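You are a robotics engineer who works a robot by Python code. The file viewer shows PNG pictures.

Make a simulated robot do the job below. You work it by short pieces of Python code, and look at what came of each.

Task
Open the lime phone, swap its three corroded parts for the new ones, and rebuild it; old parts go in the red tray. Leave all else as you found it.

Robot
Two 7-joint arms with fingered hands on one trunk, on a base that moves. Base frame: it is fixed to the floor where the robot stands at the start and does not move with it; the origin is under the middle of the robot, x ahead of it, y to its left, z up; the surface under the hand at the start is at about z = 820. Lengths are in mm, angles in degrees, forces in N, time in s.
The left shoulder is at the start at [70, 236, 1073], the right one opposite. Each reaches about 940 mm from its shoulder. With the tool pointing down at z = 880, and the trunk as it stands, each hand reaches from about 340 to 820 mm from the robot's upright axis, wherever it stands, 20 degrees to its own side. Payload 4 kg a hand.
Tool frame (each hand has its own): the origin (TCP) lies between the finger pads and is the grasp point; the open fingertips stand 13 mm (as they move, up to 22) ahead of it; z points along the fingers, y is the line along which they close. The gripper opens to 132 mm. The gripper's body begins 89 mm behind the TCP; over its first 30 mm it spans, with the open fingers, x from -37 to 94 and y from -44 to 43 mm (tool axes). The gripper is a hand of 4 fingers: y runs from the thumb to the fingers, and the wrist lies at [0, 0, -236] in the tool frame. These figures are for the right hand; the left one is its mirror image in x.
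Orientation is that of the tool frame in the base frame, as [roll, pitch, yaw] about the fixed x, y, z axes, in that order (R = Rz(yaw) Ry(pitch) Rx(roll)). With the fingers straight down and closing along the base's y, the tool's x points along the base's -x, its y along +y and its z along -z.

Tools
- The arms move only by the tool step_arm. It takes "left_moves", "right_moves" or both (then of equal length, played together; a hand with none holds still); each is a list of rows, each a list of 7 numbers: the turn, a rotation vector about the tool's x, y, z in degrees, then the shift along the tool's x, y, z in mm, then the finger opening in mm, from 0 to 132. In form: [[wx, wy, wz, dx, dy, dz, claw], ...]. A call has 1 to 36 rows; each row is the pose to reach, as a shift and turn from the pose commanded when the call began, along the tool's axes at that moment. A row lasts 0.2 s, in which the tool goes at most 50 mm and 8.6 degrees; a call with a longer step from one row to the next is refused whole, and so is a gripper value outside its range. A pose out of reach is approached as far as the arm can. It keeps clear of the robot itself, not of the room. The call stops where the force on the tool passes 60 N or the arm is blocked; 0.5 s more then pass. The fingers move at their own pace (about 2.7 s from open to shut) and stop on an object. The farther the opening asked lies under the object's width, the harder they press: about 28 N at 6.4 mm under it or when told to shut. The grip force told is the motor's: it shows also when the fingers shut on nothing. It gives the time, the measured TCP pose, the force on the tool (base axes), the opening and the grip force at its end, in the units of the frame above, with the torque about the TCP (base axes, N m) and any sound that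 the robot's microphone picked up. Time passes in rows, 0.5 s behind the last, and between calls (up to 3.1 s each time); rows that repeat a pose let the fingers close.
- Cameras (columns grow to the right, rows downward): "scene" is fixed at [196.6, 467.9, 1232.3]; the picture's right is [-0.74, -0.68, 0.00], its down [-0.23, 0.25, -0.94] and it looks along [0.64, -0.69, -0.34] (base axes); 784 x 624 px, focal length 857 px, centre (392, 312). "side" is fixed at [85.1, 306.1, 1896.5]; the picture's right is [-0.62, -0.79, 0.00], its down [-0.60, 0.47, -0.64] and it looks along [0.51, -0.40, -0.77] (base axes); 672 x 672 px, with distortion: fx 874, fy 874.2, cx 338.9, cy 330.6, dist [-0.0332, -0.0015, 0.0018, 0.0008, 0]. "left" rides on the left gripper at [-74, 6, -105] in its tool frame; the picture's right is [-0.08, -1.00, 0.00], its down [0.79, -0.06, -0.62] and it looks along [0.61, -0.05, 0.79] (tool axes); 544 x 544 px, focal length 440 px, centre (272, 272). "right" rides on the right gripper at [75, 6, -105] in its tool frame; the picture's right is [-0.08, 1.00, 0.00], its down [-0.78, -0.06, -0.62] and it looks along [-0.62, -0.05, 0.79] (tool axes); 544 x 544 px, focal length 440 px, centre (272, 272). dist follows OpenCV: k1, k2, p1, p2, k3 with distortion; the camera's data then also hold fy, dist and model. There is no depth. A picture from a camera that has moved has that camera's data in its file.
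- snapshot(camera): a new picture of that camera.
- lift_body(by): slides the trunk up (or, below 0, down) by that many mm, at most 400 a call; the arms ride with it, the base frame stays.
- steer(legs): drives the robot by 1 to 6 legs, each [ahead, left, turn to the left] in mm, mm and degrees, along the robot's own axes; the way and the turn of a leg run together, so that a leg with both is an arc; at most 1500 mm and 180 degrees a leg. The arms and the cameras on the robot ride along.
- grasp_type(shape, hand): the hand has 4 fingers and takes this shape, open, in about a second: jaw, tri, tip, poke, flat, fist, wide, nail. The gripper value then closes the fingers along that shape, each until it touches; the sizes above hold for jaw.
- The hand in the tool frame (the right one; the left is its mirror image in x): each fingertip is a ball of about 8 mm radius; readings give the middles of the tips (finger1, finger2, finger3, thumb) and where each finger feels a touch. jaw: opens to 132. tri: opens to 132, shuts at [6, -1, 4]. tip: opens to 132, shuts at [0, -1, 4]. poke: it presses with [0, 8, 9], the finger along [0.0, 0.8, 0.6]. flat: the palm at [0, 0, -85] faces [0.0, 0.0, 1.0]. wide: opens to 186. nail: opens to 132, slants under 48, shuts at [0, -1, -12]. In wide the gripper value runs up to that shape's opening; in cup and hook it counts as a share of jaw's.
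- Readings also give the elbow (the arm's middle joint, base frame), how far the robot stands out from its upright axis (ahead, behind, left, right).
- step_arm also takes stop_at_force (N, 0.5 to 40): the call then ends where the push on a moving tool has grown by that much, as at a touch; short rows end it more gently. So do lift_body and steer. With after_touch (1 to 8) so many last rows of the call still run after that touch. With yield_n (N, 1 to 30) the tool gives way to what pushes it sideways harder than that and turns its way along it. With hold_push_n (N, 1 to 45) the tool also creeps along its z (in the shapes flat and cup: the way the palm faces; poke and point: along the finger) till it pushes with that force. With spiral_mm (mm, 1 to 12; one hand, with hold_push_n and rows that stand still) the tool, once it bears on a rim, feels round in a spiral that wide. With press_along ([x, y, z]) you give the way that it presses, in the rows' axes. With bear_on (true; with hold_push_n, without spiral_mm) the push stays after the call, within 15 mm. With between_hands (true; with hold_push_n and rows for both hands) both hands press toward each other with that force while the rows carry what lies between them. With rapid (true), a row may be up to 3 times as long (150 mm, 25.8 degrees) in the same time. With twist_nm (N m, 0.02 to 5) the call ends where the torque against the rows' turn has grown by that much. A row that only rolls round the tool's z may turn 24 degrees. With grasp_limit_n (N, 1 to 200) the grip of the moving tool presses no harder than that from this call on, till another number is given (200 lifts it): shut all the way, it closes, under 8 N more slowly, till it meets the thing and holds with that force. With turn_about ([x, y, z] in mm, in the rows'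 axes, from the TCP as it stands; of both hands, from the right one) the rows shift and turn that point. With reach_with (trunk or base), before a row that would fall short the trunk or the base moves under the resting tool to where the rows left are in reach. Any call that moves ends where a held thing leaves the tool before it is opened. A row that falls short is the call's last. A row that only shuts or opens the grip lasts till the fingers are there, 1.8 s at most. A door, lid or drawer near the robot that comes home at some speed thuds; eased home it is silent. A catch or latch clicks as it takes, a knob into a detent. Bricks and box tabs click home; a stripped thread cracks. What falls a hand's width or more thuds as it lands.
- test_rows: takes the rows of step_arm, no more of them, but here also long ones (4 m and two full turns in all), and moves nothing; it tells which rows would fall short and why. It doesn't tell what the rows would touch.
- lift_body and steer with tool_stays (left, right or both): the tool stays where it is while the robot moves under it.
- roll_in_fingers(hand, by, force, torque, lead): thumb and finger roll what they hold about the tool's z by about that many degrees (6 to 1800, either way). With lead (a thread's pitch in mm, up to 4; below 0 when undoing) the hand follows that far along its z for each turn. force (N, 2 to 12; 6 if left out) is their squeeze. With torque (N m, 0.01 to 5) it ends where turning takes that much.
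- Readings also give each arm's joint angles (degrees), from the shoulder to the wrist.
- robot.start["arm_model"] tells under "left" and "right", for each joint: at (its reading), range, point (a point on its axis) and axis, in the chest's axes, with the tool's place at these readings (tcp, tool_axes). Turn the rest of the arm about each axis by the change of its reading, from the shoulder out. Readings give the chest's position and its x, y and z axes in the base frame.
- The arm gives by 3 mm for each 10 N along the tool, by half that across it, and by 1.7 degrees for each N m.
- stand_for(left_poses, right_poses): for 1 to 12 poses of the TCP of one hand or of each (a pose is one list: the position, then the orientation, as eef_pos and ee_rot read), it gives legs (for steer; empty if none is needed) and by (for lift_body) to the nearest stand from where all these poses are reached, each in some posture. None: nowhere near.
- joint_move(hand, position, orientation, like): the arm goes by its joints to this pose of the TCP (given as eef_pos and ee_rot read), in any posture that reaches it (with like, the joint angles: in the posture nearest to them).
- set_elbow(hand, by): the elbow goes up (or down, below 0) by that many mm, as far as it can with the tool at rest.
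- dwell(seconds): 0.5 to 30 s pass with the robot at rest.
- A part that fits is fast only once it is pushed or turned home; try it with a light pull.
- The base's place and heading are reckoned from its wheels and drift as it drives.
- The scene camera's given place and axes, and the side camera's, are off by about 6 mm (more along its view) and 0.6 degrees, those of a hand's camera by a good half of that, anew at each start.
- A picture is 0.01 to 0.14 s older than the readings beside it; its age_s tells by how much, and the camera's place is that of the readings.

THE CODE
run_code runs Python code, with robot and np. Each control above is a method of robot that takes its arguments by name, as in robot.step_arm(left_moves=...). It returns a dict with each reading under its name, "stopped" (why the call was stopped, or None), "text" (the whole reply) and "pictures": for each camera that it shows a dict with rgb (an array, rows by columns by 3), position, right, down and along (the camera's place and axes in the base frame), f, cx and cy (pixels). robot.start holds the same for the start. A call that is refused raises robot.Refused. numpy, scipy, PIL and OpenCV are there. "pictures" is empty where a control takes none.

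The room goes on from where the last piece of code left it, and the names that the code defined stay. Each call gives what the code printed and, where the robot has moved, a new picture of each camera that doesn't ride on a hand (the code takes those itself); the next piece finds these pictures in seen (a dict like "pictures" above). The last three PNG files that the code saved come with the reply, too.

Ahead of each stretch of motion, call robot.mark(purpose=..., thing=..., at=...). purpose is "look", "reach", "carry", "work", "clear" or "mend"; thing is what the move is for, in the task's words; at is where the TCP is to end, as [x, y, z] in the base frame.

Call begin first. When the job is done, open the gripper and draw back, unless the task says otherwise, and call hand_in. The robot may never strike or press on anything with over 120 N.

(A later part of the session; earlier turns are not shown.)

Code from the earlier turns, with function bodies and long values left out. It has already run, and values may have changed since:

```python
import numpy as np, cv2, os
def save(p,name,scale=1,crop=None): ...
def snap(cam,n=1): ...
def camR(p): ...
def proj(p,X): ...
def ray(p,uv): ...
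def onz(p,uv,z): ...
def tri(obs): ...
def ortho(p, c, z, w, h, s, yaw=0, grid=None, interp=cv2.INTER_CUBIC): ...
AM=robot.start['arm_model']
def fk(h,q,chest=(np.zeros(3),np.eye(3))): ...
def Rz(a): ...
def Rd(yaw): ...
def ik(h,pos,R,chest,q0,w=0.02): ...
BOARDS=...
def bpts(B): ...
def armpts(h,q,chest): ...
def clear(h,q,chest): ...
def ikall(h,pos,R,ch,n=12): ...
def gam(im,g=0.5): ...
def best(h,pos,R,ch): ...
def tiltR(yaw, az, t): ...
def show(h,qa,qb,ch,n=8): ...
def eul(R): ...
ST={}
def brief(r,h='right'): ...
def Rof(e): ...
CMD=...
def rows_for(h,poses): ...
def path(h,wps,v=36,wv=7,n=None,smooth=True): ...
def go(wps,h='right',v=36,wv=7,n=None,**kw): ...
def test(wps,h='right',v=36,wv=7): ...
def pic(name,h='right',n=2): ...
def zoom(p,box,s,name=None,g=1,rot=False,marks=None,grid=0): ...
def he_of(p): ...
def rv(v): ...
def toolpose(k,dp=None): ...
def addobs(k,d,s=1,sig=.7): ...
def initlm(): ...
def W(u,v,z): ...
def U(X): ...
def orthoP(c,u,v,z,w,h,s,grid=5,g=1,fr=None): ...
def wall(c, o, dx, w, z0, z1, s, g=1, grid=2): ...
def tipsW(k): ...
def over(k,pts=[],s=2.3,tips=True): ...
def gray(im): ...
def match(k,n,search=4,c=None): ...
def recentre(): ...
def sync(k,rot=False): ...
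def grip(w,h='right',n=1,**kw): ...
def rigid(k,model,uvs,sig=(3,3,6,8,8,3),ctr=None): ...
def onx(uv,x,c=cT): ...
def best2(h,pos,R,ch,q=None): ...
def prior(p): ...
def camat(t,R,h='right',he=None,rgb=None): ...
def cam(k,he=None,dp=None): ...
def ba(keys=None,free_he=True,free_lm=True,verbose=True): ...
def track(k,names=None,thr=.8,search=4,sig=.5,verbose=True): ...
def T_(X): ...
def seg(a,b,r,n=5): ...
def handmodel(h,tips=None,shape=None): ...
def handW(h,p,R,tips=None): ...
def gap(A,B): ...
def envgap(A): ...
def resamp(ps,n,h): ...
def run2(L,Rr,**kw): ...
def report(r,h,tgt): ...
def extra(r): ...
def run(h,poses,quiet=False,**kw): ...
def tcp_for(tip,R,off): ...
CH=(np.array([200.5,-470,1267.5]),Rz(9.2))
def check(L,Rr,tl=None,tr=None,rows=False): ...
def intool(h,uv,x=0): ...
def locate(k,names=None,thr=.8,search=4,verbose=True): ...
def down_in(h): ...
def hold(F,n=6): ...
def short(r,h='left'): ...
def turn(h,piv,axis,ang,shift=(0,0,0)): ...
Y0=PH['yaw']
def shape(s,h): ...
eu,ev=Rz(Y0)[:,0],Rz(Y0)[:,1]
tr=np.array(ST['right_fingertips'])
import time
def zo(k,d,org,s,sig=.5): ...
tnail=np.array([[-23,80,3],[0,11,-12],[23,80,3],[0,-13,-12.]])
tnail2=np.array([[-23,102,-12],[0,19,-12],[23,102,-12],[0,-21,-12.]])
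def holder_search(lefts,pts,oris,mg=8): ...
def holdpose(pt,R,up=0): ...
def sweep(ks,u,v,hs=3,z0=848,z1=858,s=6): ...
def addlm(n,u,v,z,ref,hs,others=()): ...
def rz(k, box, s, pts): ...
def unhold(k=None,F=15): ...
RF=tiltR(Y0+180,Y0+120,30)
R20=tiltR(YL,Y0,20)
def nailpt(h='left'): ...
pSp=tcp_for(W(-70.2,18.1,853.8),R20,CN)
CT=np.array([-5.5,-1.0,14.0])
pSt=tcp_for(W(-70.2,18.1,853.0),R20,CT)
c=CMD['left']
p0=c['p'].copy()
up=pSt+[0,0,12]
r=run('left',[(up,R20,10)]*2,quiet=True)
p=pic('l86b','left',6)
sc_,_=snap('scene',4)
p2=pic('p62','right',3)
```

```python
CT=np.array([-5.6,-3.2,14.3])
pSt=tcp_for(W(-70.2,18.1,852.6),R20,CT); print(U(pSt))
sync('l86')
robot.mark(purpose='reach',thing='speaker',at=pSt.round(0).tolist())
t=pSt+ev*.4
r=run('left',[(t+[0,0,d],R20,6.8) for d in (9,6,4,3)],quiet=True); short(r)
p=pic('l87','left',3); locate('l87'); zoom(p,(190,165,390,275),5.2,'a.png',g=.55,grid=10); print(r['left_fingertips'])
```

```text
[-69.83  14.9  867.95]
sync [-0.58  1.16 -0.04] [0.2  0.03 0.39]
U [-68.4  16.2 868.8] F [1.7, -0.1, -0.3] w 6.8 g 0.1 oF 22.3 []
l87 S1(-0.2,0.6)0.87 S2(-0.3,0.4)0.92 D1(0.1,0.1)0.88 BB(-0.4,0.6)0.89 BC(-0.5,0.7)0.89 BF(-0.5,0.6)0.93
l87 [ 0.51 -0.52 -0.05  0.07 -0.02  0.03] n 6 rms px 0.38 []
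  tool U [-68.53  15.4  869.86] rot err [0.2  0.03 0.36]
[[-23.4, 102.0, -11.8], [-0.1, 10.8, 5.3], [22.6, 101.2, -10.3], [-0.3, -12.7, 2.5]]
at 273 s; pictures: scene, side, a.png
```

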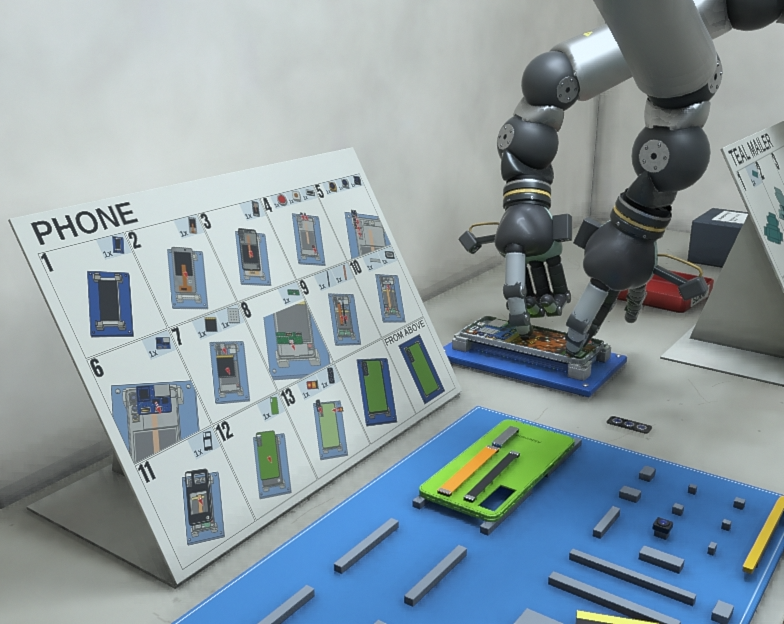

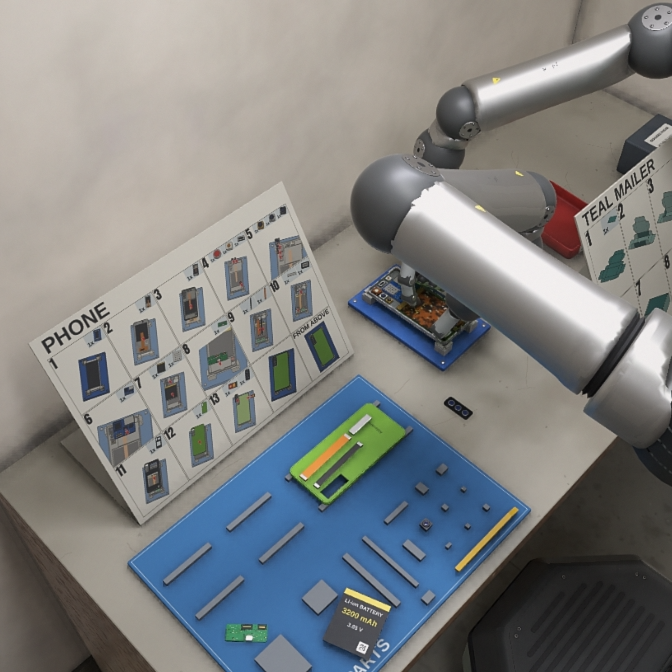

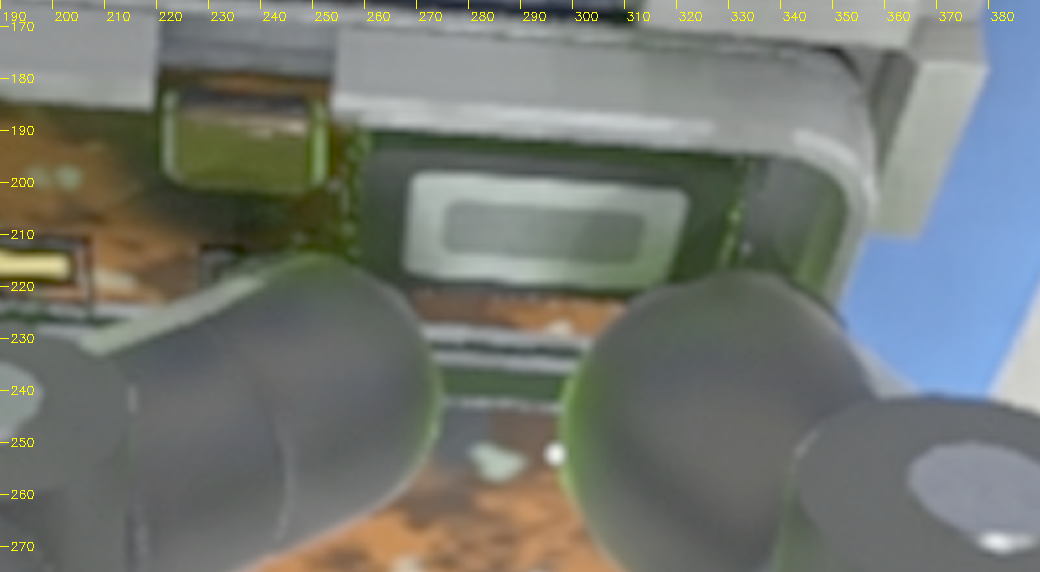

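```python
c=CMD['left']
r=run('left',[(c['p']-eu*1.0+[0,0,-1],R20,6.8)],quiet=True); short(r)
c=CMD['left']
r=run('left',[(c['p'],R20,6.8)]*6,quiet=True,hold_push_n=3,press_along=down_in('left')); short(r)
p=pic('l88','left',3); locate('l88'); zoom(p,(190,165,390,275),5.2,'a.png',g=.55,grid=10); print(r['left_fingertips'])
```

```text
U [-69.   16.5 868.2] F [0.5, 0.9, 0.2] w 6.8 g 0.1 oF 22.3 []
U [-69.5  16.4 866.5] F [-0.1, 0.3, 3.7] w 7.2 g 0.1 oF 22.9 ['left_mean force: [0.42, 0.33, 1.9]', 'left_touch: [-, [-1.8, 9.7, 12.6], -, [-3.1, -13.1, 11.2]]']
l88 S1(0.2,0.6)0.86 S2(0.1,0.2)0.92 D1(0.5,-0.1)0.92 FC(-0.7,0.3)0.82 BB(0.0,0.5)0.93 BC(-0.2,0.6)0.90 BF(-0.1,0.5)0.93
l88 [ 0.17 -0.49 -0.1   0.1  -0.05  0.05] n 7 rms px 0.42 []
  tool U [-69.16  15.44 866.96] rot err [ 0.22 -0.02  0.35]
[[-23.4, 102.0, -11.8], [-0.1, 10.8, 5.3], [22.6, 101.2, -10.3], [-0.3, -12.7, 2.5]]
at 275 s; pictures: scene, side, a.png
```

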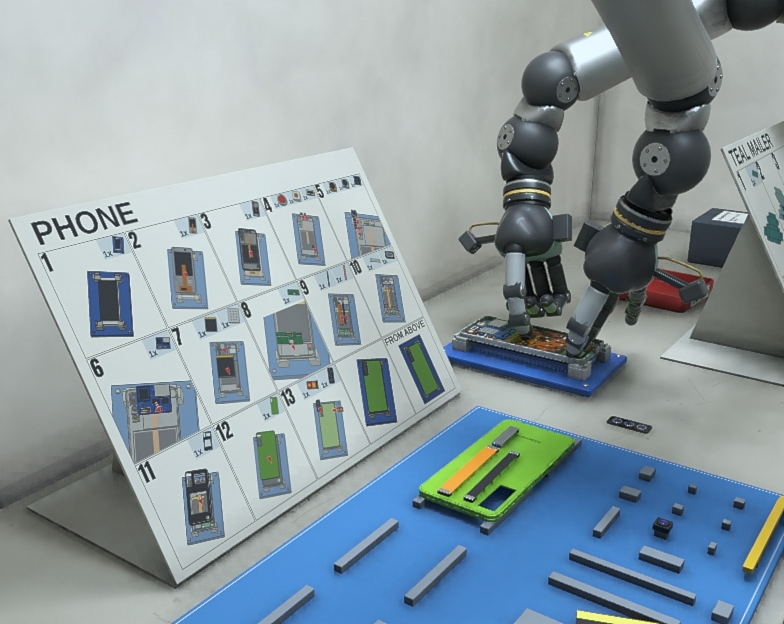

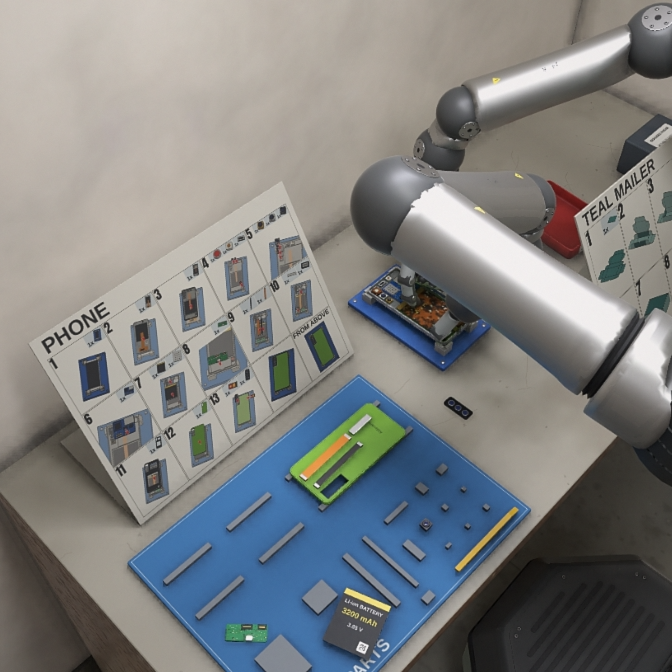

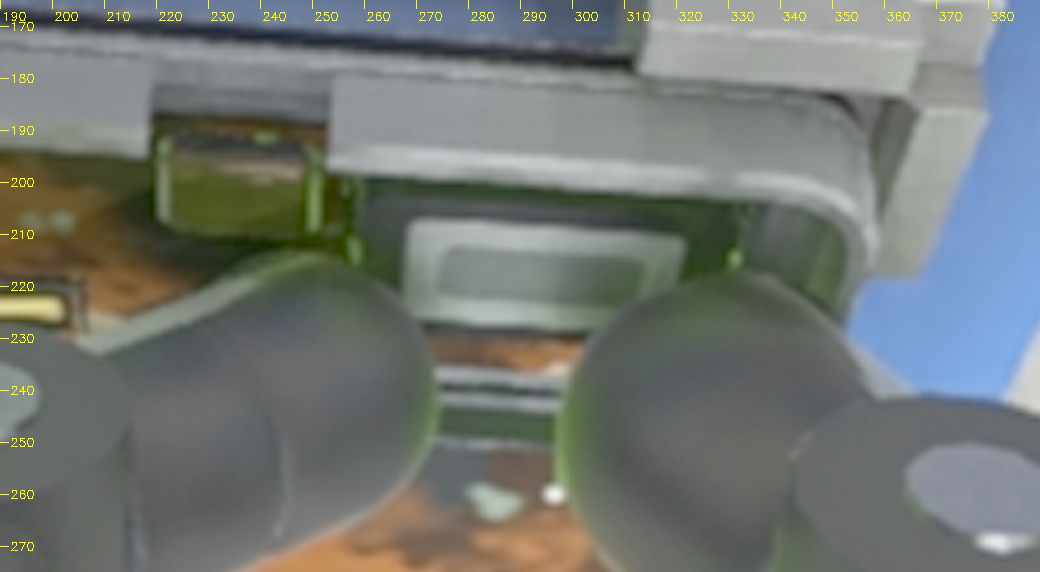

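```python
robot.mark(purpose='work',thing='speaker',at=(pSt+[0,0,5]).round(0).tolist())
c=CMD['left']; p0=c['p']+[0,0,1.2]
r=run('left',[(p0,R20,6.8)]+[(p0,R20,0)]*6,quiet=True,grasp_limit_n=15); short(r)
p=pic('l89','left',3); locate('l89'); zoom(p,(190,165,390,275),5.2,'a.png',g=.55,grid=10); print(r['left_fingertips'])
```

```text
U [-69.9  15.8 867.5] F [-1.3, -1.6, -0.3] w 3.8 g 6.9 oF 23.2 ['left_mean force: [-0.09, -1.34, 1.29]', 'left_touch: [-, [-3.3, 8.7, 13.8], -, [-4.1, -12.4, 13.5]]']
l89 S1(0.2,1.2)0.87 S2(0.1,0.4)0.89 FC(1.1,0.8)0.83 BC(0.8,1.1)0.88 BF(0.6,1.2)0.94
l89 [ 0.47 -0.9  -0.55  0.01 -0.02 -0.03] n 5 rms px 0.53 []
  tool U [-69.91  15.27 867.67] rot err [0.09 0.02 0.31]
[[-22.9, 86.1, 0.2], [-0.3, 10.3, 5.7], [23.0, 84.5, -0.5], [-0.7, -12.0, 3.4]]
at 276 s; pictures: scene, side, a.png
```

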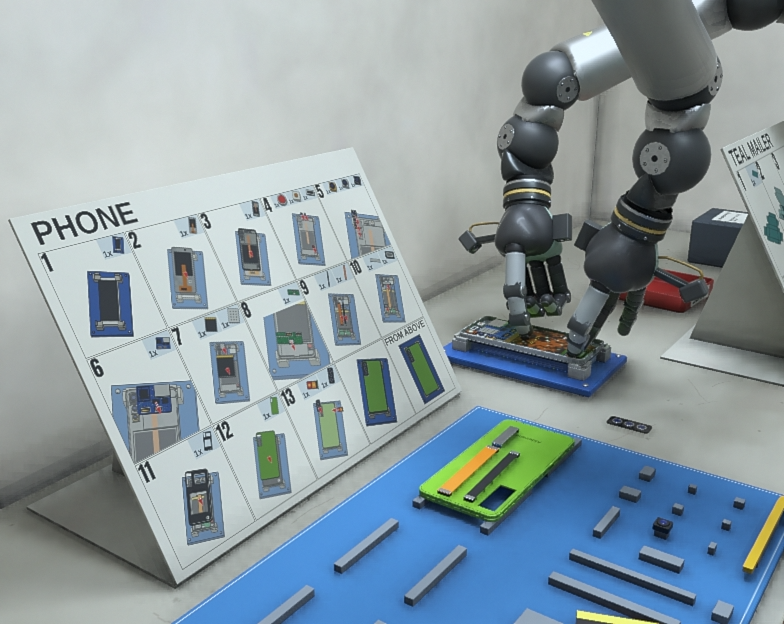

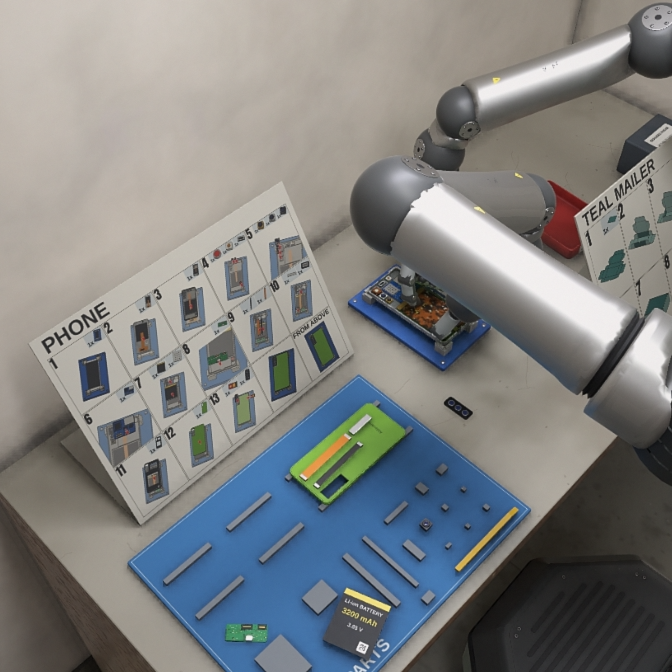

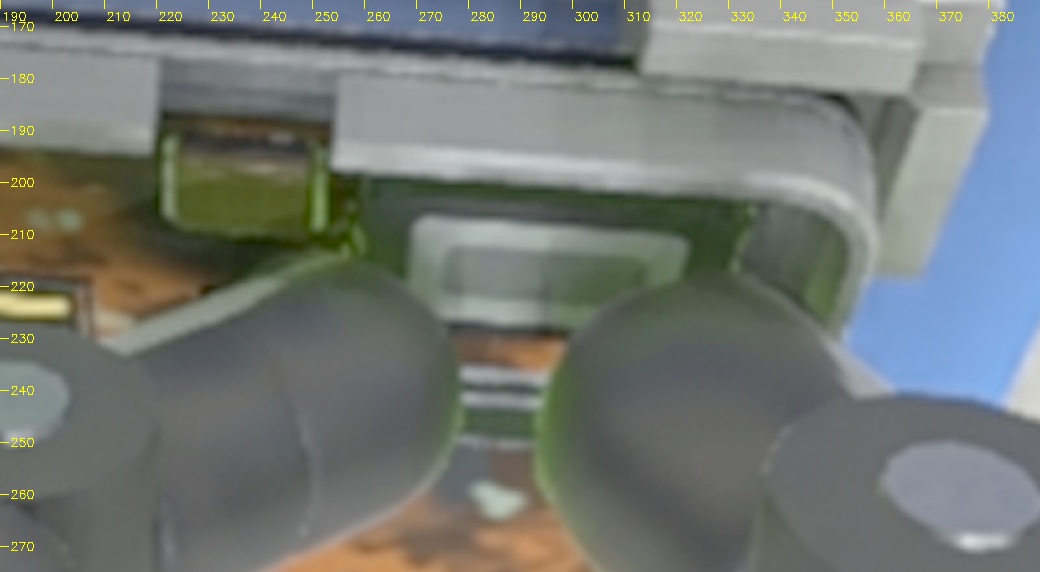

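```python
c=CMD['left']; p0=c['p'].copy()
r=run('left',[(p0+[0,0,d],R20,0) for d in (0,.5,1,1.5,2,2,2)],quiet=True); short(r); print(r['left_fingertips'])
p=pic('l90','left',2); locate('l90'); zoom(p,(190,165,390,275),5.2,'a.png',g=.55,grid=10)
```

```text
U [-69.4  15.8 867.9] F [-0.3, -0.5, 0.6] w 4.4 g 6.7 oF 22.1 ['left_mean force: [-0.31, -0.35, 0.24]', 'left_touch: [-, [-3.5, 8.6, 14.6], -, [-4.0, -13.8, 14.1]]', 'heard: pop']
[[-23.4, 77.7, 3.5], [0.4, 10.0, 5.2], [21.9, 78.2, 3.5], [-0.7, -12.0, 3.4]]
l90 S1(0.0,0.6)0.86 S2(-0.1,0.6)0.84 FC(-0.8,0.6)0.80 BC(-0.3,0.9)0.82 BF(-0.3,0.7)0.91
l90 [ 0.13 -0.63  0.09  0.01 -0.04 -0.02] n 5 rms px 0.34 []
  tool U [-69.39  15.31 869.46] rot err [ 0.15 -0.01  0.31]
at 278 s; pictures: scene, side, a.png
```

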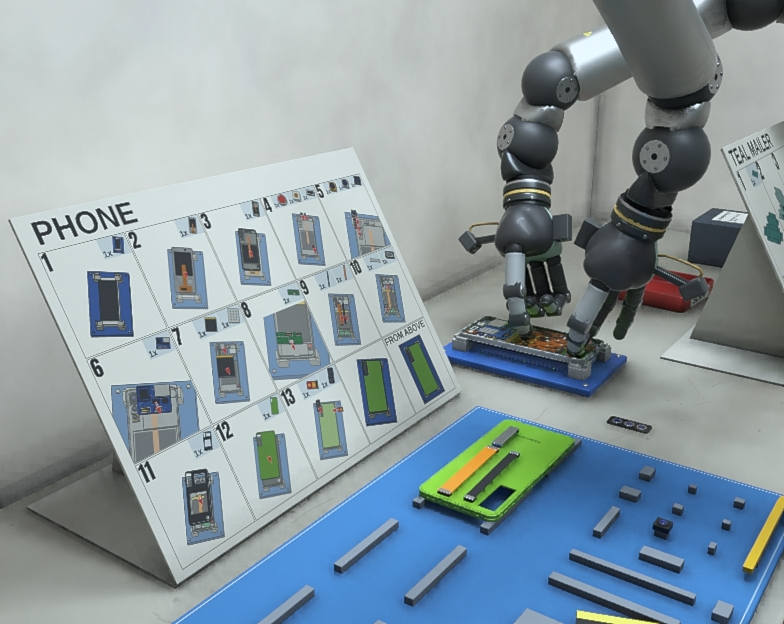

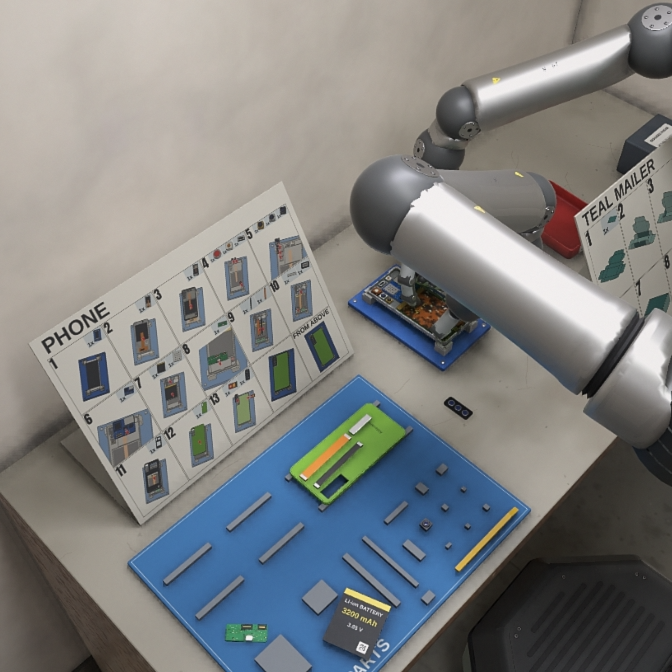

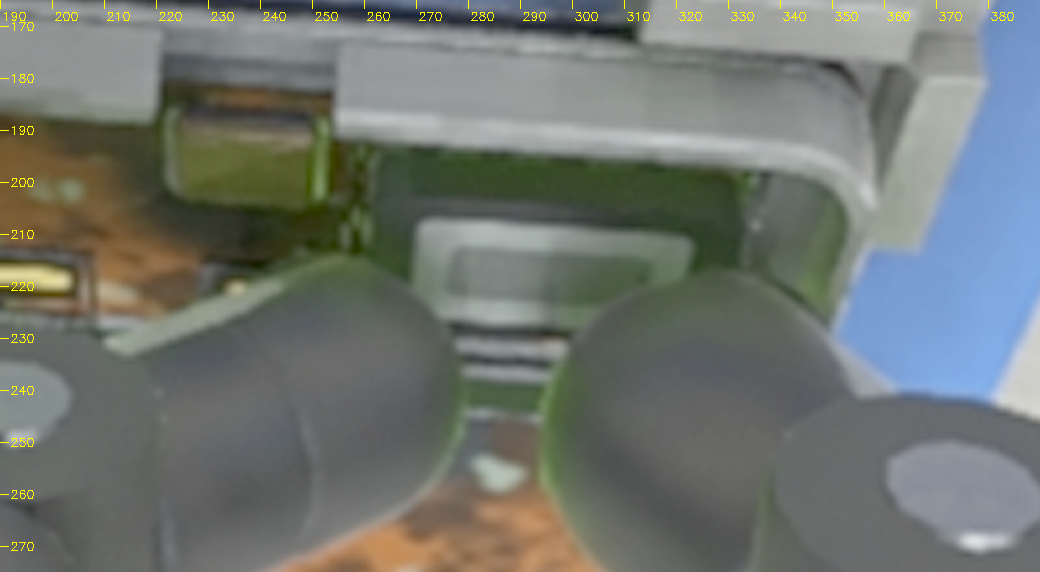

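```python
SPK=dict(tool=toolpose('l89'),k='l90')
CHn=(np.array(ST['chest position']),CH[1]); print(CHn[0],CH[0])
CNr=np.array([5.5,-1.2,-3.3]); CTr=np.array([5.6,-3.2,14.3])
def tryR(name,pt,R,off,tips=None):
    p=tcp_for(W(*pt),R,off); q,e=best2('right',p,R,CHn,ST['right_joint angles'])
    print(name,U(p).round(0),q.round(0),'e %.1f'%e,'arm clr %.0f'%clear('right',q,CHn),'hand env %.0f'%envgap(handW('right',p,R,tnail if tips is None else tips)))
    return p,q
for yw in (0,):
  for pit in (20,15,10,0):
    R=tiltR(Y0+yw,Y0+yw,pit)
    tryR('sub %d %d'%(yw,pit),(-75,0,852),R,CNr)
    tryR('bat %d %d'%(yw,pit),(-14,0,852),R,CTr)
for yw in (180,90,270):
    R=tiltR(Y0+yw,Y0+yw,20)
    tryR('sub %d'%yw,(-75,0,852),R,CNr); tryR('bat %d'%yw,(-14,0,852),R,CTr); tryR('cam %d'%yw,(69,26,854),R,CNr)
tryR('cam 0',(69,26,854),tiltR(Y0,Y0,20),CNr)
print(ST['right_joint angles'],AM['right']['range'])
print(BOARDS)
```

```text
[ 199.6 -469.1 1266.3] [ 200.5 -470.  1267.5]
sub 0 20 [-69.   1. 851.] [  98.    4. -122.  107.  -62.  -20.  101.] e 0.0 arm clr 54 hand env 60
bat 0 20 [-14.   3. 867.] [  99.    5. -121.   98.  -60.  -15.   92.] e 0.0 arm clr 80 hand env 47
sub 0 15 [-69.   1. 850.] [  98.    5. -121.  104.  -60.  -14.   97.] e 0.0 arm clr 60 hand env 66
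bat 0 15 [-12.   3. 867.] [ 100.    5. -121.   94.  -59.   -7.   89.] e 0.0 arm clr 94 hand env 46
sub 0 10 [-69.   1. 850.] [  99.    5. -121.  101.  -59.   -7.   94.] e 0.0 arm clr 69 hand env 75
bat 0 10 [-11.   3. 867.] [ 100.    5. -121.   90.  -59.   -0.   86.] e 0.0 arm clr 107 hand env 44
sub 0 0 [-69.   1. 849.] [  98.    5. -120.   93.  -60.    6.   87.] e 0.0 arm clr 91 hand env 74
bat 0 0 [ -8.   3. 866.] [  99.    2. -122.   79.  -60.   14.   79.] e 0.0 arm clr 113 hand env 42
sub 180 [-81.  -1. 851.] [  93.    1. -120.   73.  -68.   31. -108.] e 0.0 arm clr 106 hand env 121
bat 180 [-14.  -3. 867.] [  94.   -9. -130.   50.  -70.   46. -121.] e 0.0 arm clr 104 hand env 86
cam 180 [ 63.  25. 853.] [  89.  -18. -146.   31.  -60.   60. -120.] e 35.1 arm clr 73 hand env 39
sub 90 [-76.   6. 851.] [  91.   24. -114.  102.  -47.    0.  -13.] e 0.0 arm clr 50 hand env 58
bat 90 [-17.   0. 867.] [  94.   21. -116.   92.  -46.   10.  -17.] e 0.0 arm clr 105 hand env 115
cam 90 [ 68.  32. 853.] [  90.    8. -118.   64.  -47.   22.  -25.] e 0.0 arm clr 87 hand env 77
sub 270 [-74.  -6. 851.] [  92.  -11. -119.   72.  -83.    9.  171.] e 9.9 arm clr 100 hand env 100
bat 270 [-11.  -0. 867.] [  98.  -18. -132.   61.  -74.   24.  167.] e 0.0 arm clr 90 hand env 65
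cam 270 [ 70.  20. 853.] [  87.  -22. -126.   31.  -81.   16.  145.] e 31.4 arm clr 57 hand env -12
cam 0 [ 75.  27. 853.] [  95.   -2. -123.   74.  -55.   -6.   78.] e 0.0 arm clr 65 hand env 17
[90.6, 15.3, -116.1, 70.5, -48.3, 35.2, -115.4] [[-66.0, 170.0], [-23.0, 147.0], [-147.0, 147.0], [2.0, 144.0], [-84.0, 84.0], [-115.0, 115.0], [-172.0, 172.0]]
{'phone': array([[ 846,  186, 1081],
       [ 894, -231, 1081],
       [ 742, -252,  818],
       [ 694,  165,  818]]), 'mail': array([[ 588, -507, 1083],
       [ 641, -922, 1083],
       [ 491, -942,  816],
       [ 440, -528,  816]])}
at 278 s; pictures: none, as the robot has not moved
```

```python
R20r=tiltR(Y0,Y0,20)
pSub=tcp_for(W(-75,0,852),R20r,CNr); pBat=tcp_for(W(-14.3,0,852),R20r,CTr)
tbat=[[-23,102,-12],[0,32,5],[23,102,-12],[0,-34,4]]; tbat2=[[-23,80,3],[0,29,5],[23,80,3],[0,-30,4]]
def hposeL(pt,R,up=0): return W(*pt)+[0,0,3.+up]-R@np.array([0,4,11.])
def lsearch(work,pts,oris,mg=8,me=15,top=14):
    Ws=[handW('right',p+[0,0,dz],R,t) for p,R,ts in work for t in ts for dz in (0,20)]
    Wa=np.vstack(Ws); out=[]
    qr,_=best2('right',work[0][0],work[0][1],CHn,[98,4,-122,107,-62,-20,101]); Ar=armpts('right',qr,CHn)
    for (yaw,az,t) in oris:
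        R=tiltR(Y0+yaw,Y0+az,t)
        for pt in pts:
            p=hposeL(pt,R); B=handW('left',p,R,tr); e=envgap(B)
            if e<me: continue
            g=gap(B,Wa)
            if g<mg: continue
            low=(B[:,2]-B[:,3]); low=low[np.linalg.norm(B[:,:3]-p,axis=1)>22].min()
            q,er=best2('left',p,R,CHn)
            if er>.5: continue
            Al=armpts('left',q,CHn)
            out.append((min(g,e,clear('left',q,CHn),gap(Al,Ar),gap(Al,Wa),gap(Ar,B)),(yaw,az,t),pt,round(g),round(e),round(clear('left',q,CHn)),round(gap(Al,Ar)),round(low),q.round(0)))
    out.sort(key=lambda o:-o[0])
    for o in out[:top]: print(round(o[0]),*o[1:])
    return out
t0_=time.time()
oris=[(y,a,t) for y in (0,45,90,135,180,-45,-90) for a in (150,180,210,240) for t in (15,30)]
print('sub'); o1=lsearch([(pSub,R20r,[tnail,tnail2])],[(10,0,854.1),(45,-15,852)],oris)
print(time.time()-t0_)
print('bat'); o2=lsearch([(pBat,R20r,[tbat,tbat2])],[(56,-21,854.2),(55,5,852.8),(42,-12,852)],oris)
```

```text
sub
60 (-45, 240, 15) (45, -15, 852) 63 62 77 62 879 [  91.    2. -115.   56.  -62.   28. -166.]
59 (-90, 240, 15) (45, -15, 852) 62 59 75 66 877 [  87.    3. -107.   54.  -69.   22.  143.]
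45 (135, 240, 15) (45, -15, 852) 45 72 69 65 868 [  89.    2. -113.   53.  -65.   27.   10.]
43 (0, 240, 15) (45, -15, 852) 43 62 76 61 879 [  90.    1. -114.   54.  -63.   28. -122.]
38 (45, 240, 15) (45, -15, 852) 52 38 73 63 875 [  87.    1. -107.   50.  -69.   23.  -84.]
36 (-45, 210, 15) (10, 0, 854.1) 41 55 87 47 881 [  89.    0. -112.   55.  -73.   27. -170.]
36 (-45, 240, 30) (10, 0, 854.1) 51 39 36 55 874 [  91.   14. -117.   67.  -49.   38. -163.]
36 (-90, 240, 30) (10, 0, 854.1) 40 38 36 55 874 [  87.   15. -109.   65.  -58.   33.  146.]
33 (-90, 210, 15) (10, 0, 854.1) 40 72 85 46 881 [  89.    1. -111.   55.  -74.   26.  145.]
31 (-45, 210, 30) (10, 0, 854.1) 62 37 31 45 874 [  92.   -8. -140.   41.  -53.   66. -164.]
31 (0, 210, 30) (10, 0, 854.1) 49 37 31 42 873 [  91.   -9. -141.   40.  -52.   67. -119.]
30 (0, 240, 30) (10, 0, 854.1) 30 38 34 58 874 [  87.   13. -111.   64.  -57.   35. -124.]
29 (-90, 210, 30) (10, 0, 854.1) 54 35 29 42 874 [  90.   -8. -138.   39.  -59.   66.  145.]
28 (45, 210, 30) (10, 0, 854.1) 35 30 28 42 870 [  91.   -9. -142.   40.  -50.   68.  -72.]
13.771780490875244
bat
23 (-45, 240, 15) (55, 5, 852.8) 24 44 57 27 880 [  91.    3. -116.   55.  -62.   29. -169.]
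23 (-90, 240, 15) (55, 5, 852.8) 24 39 55 27 878 [  90.    4. -114.   55.  -64.   27.  145.]
19 (-45, 240, 15) (56, -21, 854.2) 20 69 75 19 882 [  90.   -1. -116.   50.  -63.   30. -169.]
18 (-90, 240, 15) (56, -21, 854.2) 19 60 74 24 879 [  87.   -0. -109.   48.  -69.   25.  141.]
15 (-45, 240, 30) (42, -12, 852) 23 21 15 30 872 [ 81.   4. -97.  39. -75.  30. 171.]
14 (-90, 240, 30) (42, -12, 852) 22 20 14 29 871 [  85.    6. -109.   48.  -64.   38.  137.]
12 (45, 240, 15) (56, -21, 854.2) 22 46 72 19 878 [  87.   -3. -108.   43.  -70.   25.  -87.]
12 (-45, 240, 30) (56, -21, 854.2) 37 18 12 39 874 [  83.   -4. -107.   28.  -73.   41.  170.]
11 (0, 240, 30) (56, -21, 854.2) 23 17 11 44 874 [  85.   -1. -116.   37.  -62.   47. -134.]
10 (-90, 240, 30) (56, -21, 854.2) 37 16 10 40 874 [  85.    0. -112.   37.  -66.   43.  133.]
8 (0, 240, 15) (55, 5, 852.8) 8 42 56 30 880 [  88.    3. -109.   50.  -68.   25. -129.]
8 (90, 240, 15) (56, -21, 854.2) 20 27 69 21 873 [  87.   -2. -109.   42.  -70.   26.  -42.]
-2 (135, 210, 15) (55, 5, 852.8) 16 59 53 -2 869 [  91.  -11. -135.   36.  -62.   51.    9.]
-6 (0, 210, 15) (55, 5, 852.8) 13 47 61 -6 878 [  91.  -11. -134.   36.  -63.   50. -126.]
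at 278 s; pictures: none, as the robot has not moved
```

```python
t89=toolpose('l89')[0]; offS=t89-W(-70.2,18.1,851.4)   # TCP relative to the speaker's underside centre
pS2=W(-119,226,841)+offS
robot.mark(purpose='carry',thing='speaker',at=pS2.round(0).tolist())
c=CMD['left']; p0=c['p'].copy()
r=run('left',[(p0+[0,0,d],c['R'],0) for d in (2,4.5,7)],quiet=True,grasp_limit_n=9); short(r)
p=pic('l91','left',3); locate('l91'); zoom(p,(150,130,400,290),4,'b.png',g=.6)
if r['left_width']>2 and 'left_touch' in r['text']:
    unhold(None,22); c=CMD['left']
    Lp=path('left',[(c['p']+[0,0,22]-eu*5+ev*4,None),(W(-95,110,897),None),(pS2+[0,0,28]-ev*8,None),(pS2+[0,0,6],None)],v=30,wv=6)
    a=CMD['right']['p']
    Rp=[(a+[0,0,d]+eu*e,RF,0) for d,e in ((3,0),(7,0),(11,0),(16,0),(22,1),(29,2),(35,3),(39,4))]
    if check(Lp,Rp,None,tr,rows=True):
        r=run2(Lp,Rp)
        p=pic('l92','left',2); zoom(p,(0,0,544,544),2,'a.png',g=.8)
```

```text
U [-69.1  16.1 875.7] F [-0.3, 0.3, -0.5] w 3.9 g 4.2 oF 20.5 ['left_touch: [-, [-3.1, 7.7, 13.8], -, [-3.9, -13.8, 13.3]]']
l91 S1(0.7,1.1)0.88 S2(0.7,1.0)0.89
l91 [-0.34 -0.98 -0.15 -0.02  0.01 -0.01] n 2 rms px 0.31 []
  tool U [-69.91  15.17 876.38] rot err [0.06 0.06 0.32]
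rows 11 hand gap min 20 end 148 env L 77 R 103
['every row is in reach']
L t 282.4 U [-120.8  220.7  861.7] err [-1.7 -2.7 -1.6] [-0.   0.2  0.3] F [-0.3, -0.1, 0.0] M [0.01, 0.02, 0.0] w 4.5 g 3.9 q [98, 47, -125, 132, -59, -34, 77] clr 177
R t 282.4 U [  5.8   7.4 895.7] err [-1.8 -1.8 -0.8] [ 0.   0.4 -0.5] F [-0.3, 0.2, 0.1] M [-0.01, 0.02, 0.02] w 0.1 g 0.1 q [93, 16, -115, 72, -50, 36, -114] clr 134
   >> left_touch: [-, [-3.1, 7.9, 14.6], -, [-4.1, -14.1, 13.9]]
at 282 s; pictures: scene, side, b.png, a.png
```

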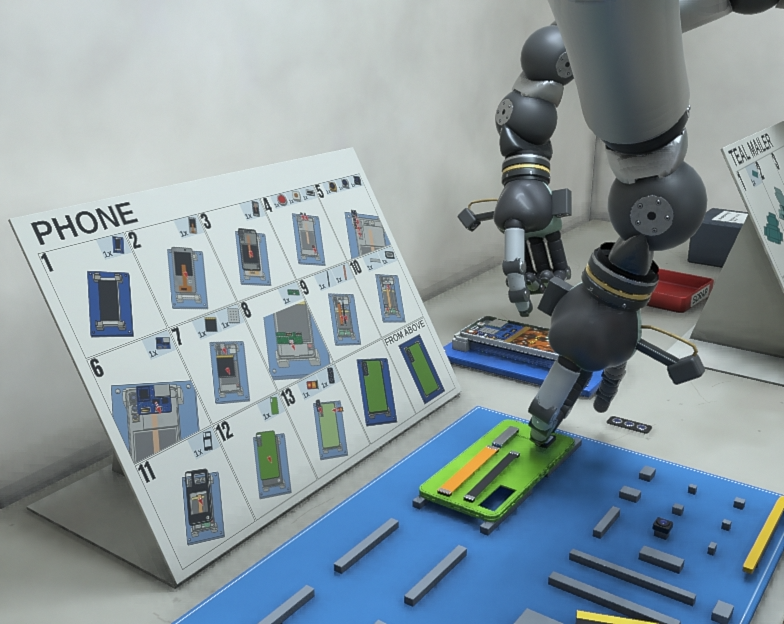

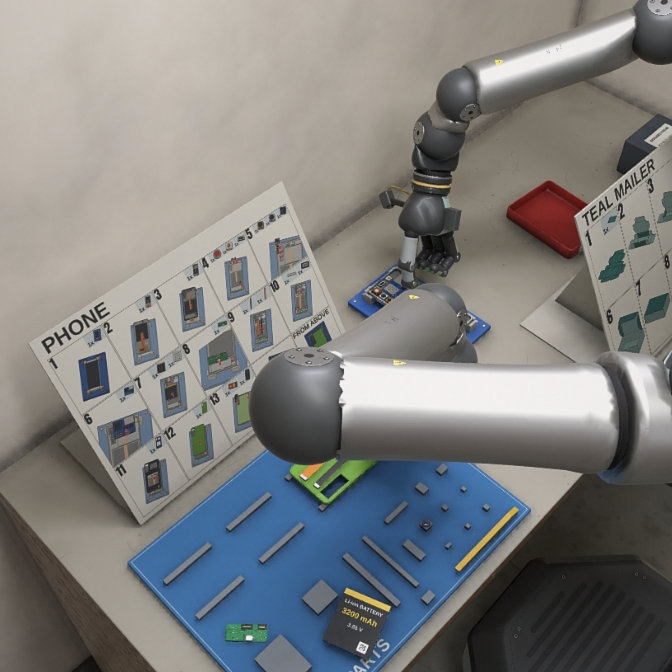

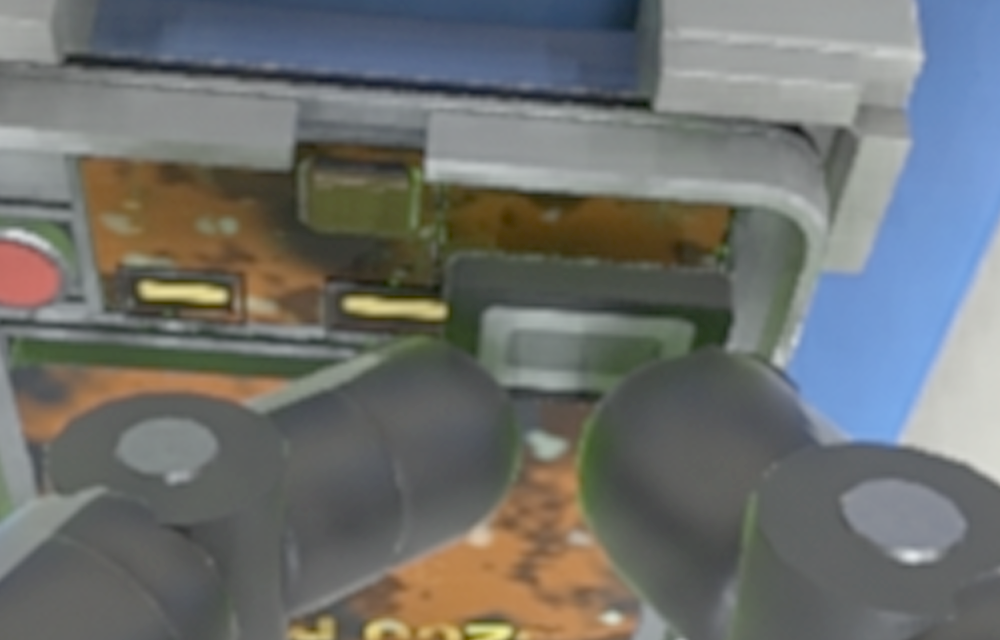

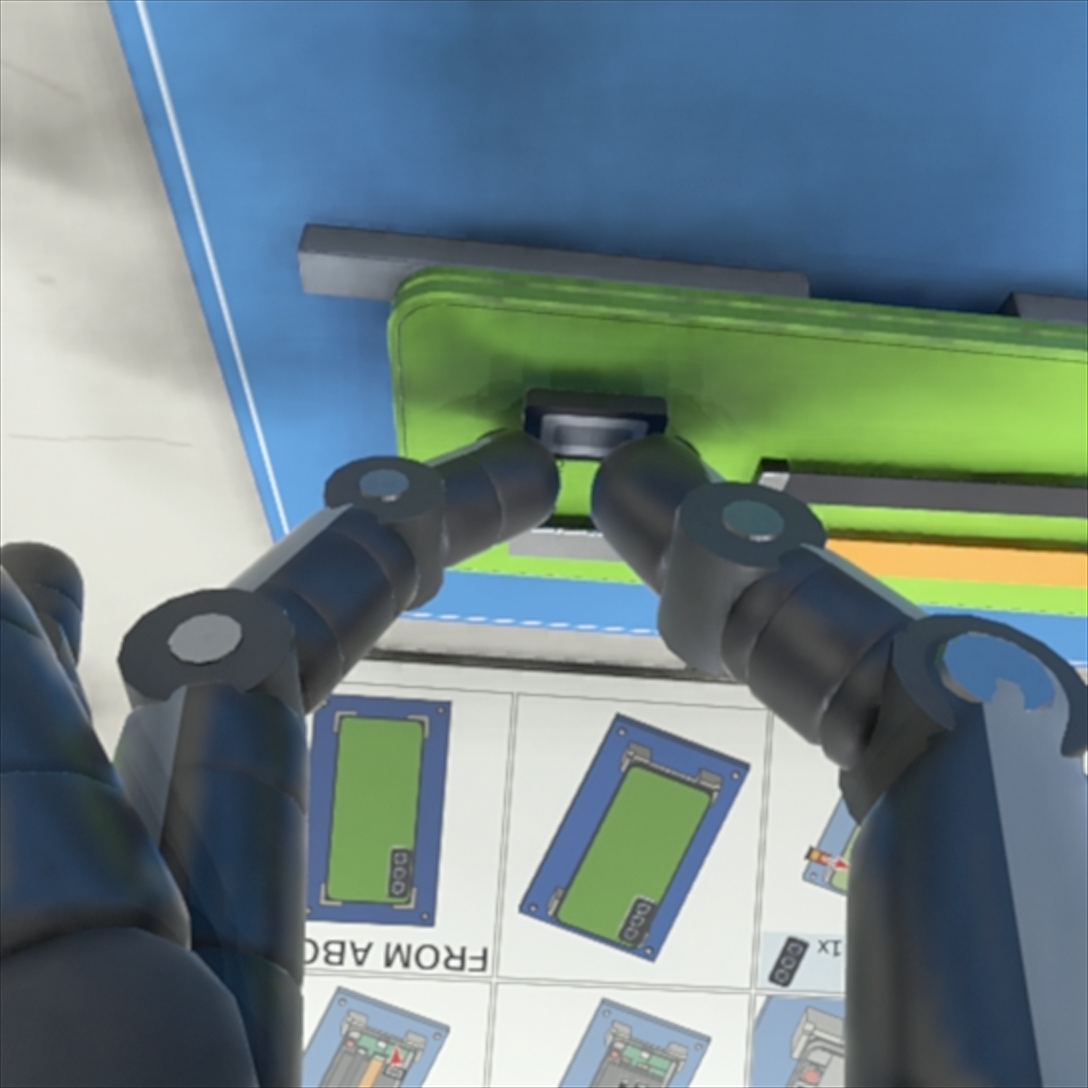

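```python
c=CMD['left']; p0=c['p'].copy()
r=run('left',[(p0+[0,0,-d],c['R'],0) for d in (2,3.2,4.2,5,5.7)],quiet=True,stop_at_force=1.5); short(r)
p=pic('l93','left',3); zoom(p,(190,150,390,275),5.2,'a.png',g=.6)
sc_,_=snap('scene',3); zoom(sc_,(480,390,600,480),8,'b.png')
```

```text
L t 284.0 U [-119.8  221.   858.4] err [-0.7 -2.3  0.8] [0.1 0.2 0.3] F [-0.4, 0.2, -0.3] M [-0.02, 0.02, 0.0] w 4.3 g 4.3 q [98, 47, -125, 131, -59, -34, 76] clr 174
   >> left_touch: [-, [-3.0, 8.2, 14.2], -, [-3.7, -14.6, 14.2]]
   >> stopped in row 5 (left hand): the force on the tool changed by as much as was asked; the commanded pose now lies on the row's line, as far along as the tool got
U [-119.8  221.   858.4] F [-0.4, 0.2, -0.3] w 4.3 g 4.3 oF 0.3 ['left_touch: [-, [-3.0, 8.2, 14.2], -, [-3.7, -14.6, 14.2]]', "stopped in row 5 (left hand): the force on the tool changed by as much as was asked; the commanded pose now lies on the row's line, as far along as the tool got"]
at 284 s; pictures: scene, side, a.png, b.png
```

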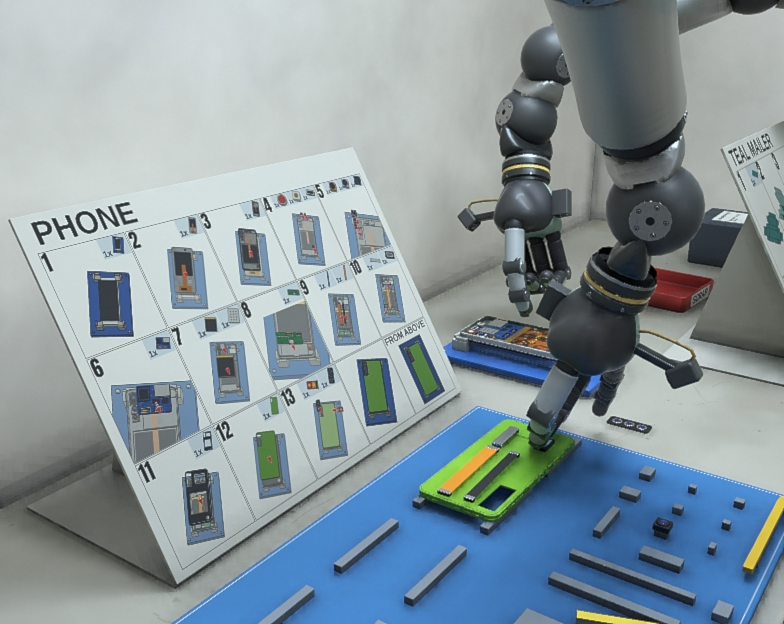

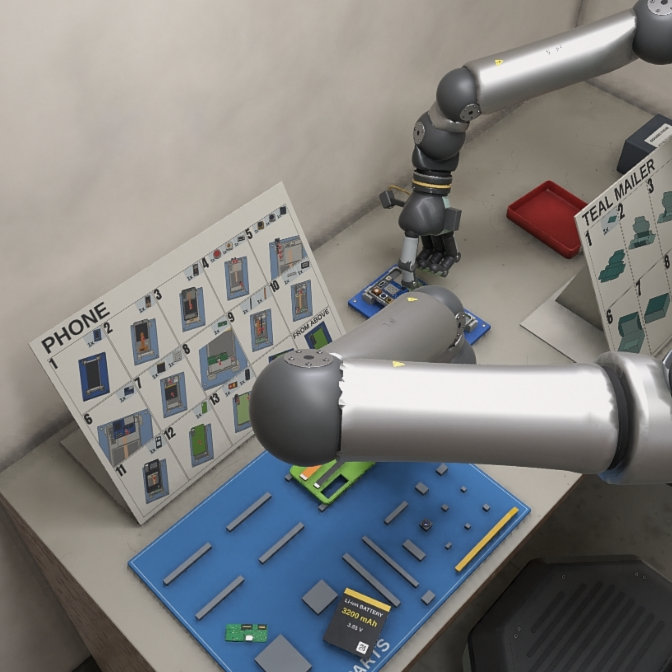

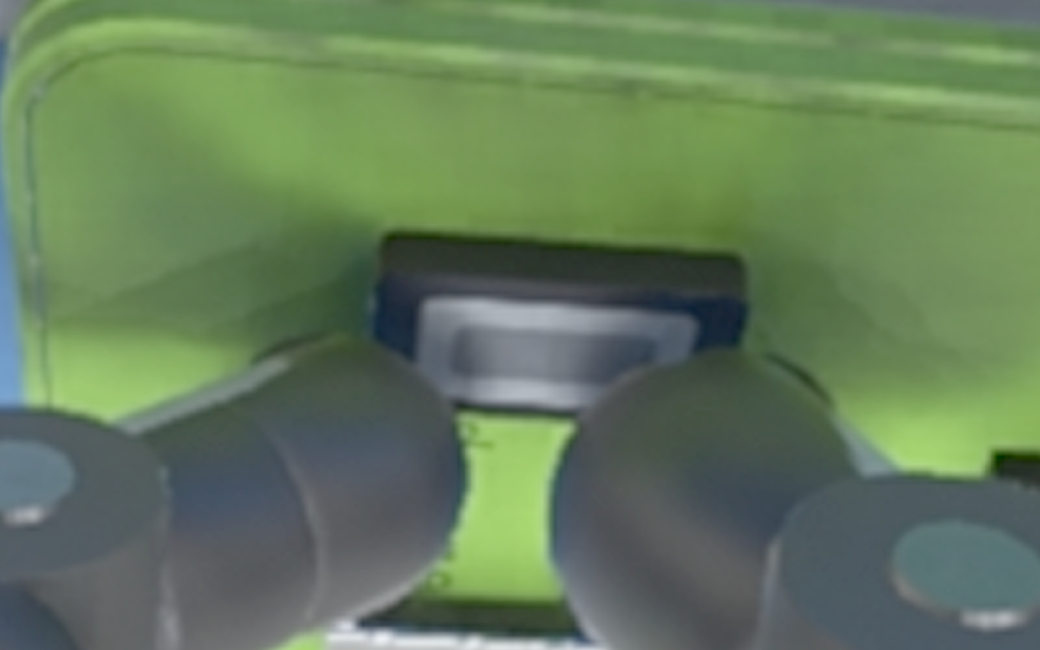

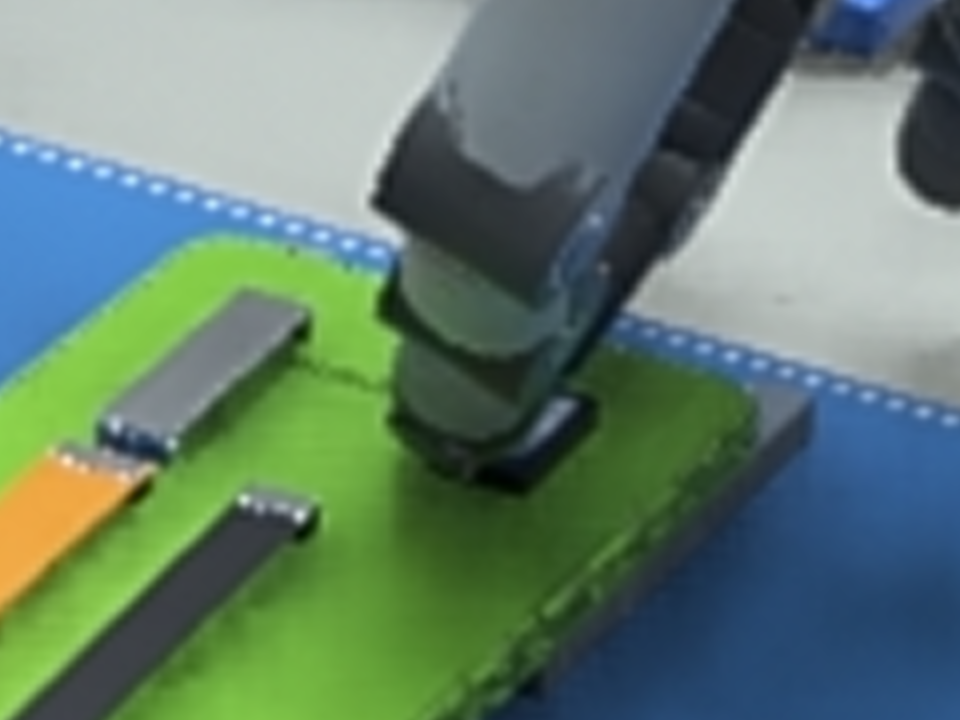

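```python
SP=dict(p=CMD['left']['p'].copy(),R=R20.copy())
robot.mark(purpose='clear',thing='speaker',at=(SP['p']+[0,0,32]).round(0).tolist())
c=CMD['left']; p0=c['p'].copy()
r=run('left',[(p0,R20,9),(p0,R20,9),(p0+[0,0,3],R20,9),(p0+[0,0,10],R20,9)],quiet=True); short(r)
p=pic('l94','left',2); zoom(p,(130,100,430,330),3.4,'a.png',g=.7)
RHL=tiltR(Y0+270,Y0+225,15); pHL=hposeL((15,0,854.1),RHL,6)
def planA():
    Lp=path('left',[(CMD['left']['p']+[0,0,30],None),(W(-75,165,915),tiltR(Y0+215,Y0+0,8)),(W(-15,90,920),tiltR(Y0+255,Y0+225,5)),(pHL+[0,0,25]+ev*12+eu*4,RHL),(pHL,RHL)],v=30,wv=6)
    Rp=path('right',[(W(-10,0,900),tiltR(Y0+135,Y0+110,18),80),(W(-40,-5,900),tiltR(Y0+70,Y0+60,12),40),(W(-66,0,885),tiltR(Y0+15,Y0+10,18),15),(pSub+[0,0,12],R20r,10)],v=30,wv=8)
    return Lp,Rp
Lp,Rp=planA(); print(len(Lp),len(Rp))
tn_open=[[-23,102,-12],[0,45,0],[23,102,-12],[0,-47,0]]
for dl in (0,6,12):
    L2=[(CMD['left']['p'],R20,0)]*0+Lp[:3]+[Lp[2]]*dl+Lp[3:]
    n=max(len(L2),len(Rp)); g=[round(gap(handW('left',a[0],a[1],tr),handW('right',b[0],b[1],tnail2))) for a,b in zip(resamp(L2,n,'left'),resamp(Rp,n,'right'))]; print(dl,g)
print([round(envgap(handW('left',a[0],a[1],tr))) for a in Lp]); print([round(envgap(handW('right',a[0],a[1],tn_open))) for a in Rp])
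```

```text
U [-121.1  222.7  867.2] F [-0.3, -1.3, -0.6] w 9.7 g 0.0 oF -0.4 []
21 25
0 [166, 166, 154, 142, 132, 124, 113, 96, 81, 69, 58, 33, 10, -12, -28, -13, 13, 19, 28, 30, 33, 37, 39, 40, 41]
6 [166, 166, 154, 157, 160, 161, 155, 151, 148, 133, 117, 98, 81, 69, 59, 50, 38, 19, 4, -13, -11, 9, 21, 31, 43, 43, 41]
12 [166, 166, 154, 157, 160, 161, 155, 151, 148, 144, 137, 123, 110, 97, 86, 67, 51, 38, 28, 21, 20, 19, 12, 3, 6, 4, 9, 19, 19, 31, 43, 43, 41]
[139, 147, 143, 138, 133, 128, 124, 114, 103, 92, 81, 71, 62, 54, 47, 42, 45, 56, 70, 69, 69]
[85, 84, 85, 86, 88, 91, 95, 100, 105, 112, 108, 101, 94, 88, 84, 75, 67, 60, 55, 52, 51, 53, 55, 58, 59]
at 286 s; pictures: scene, side, a.png
```

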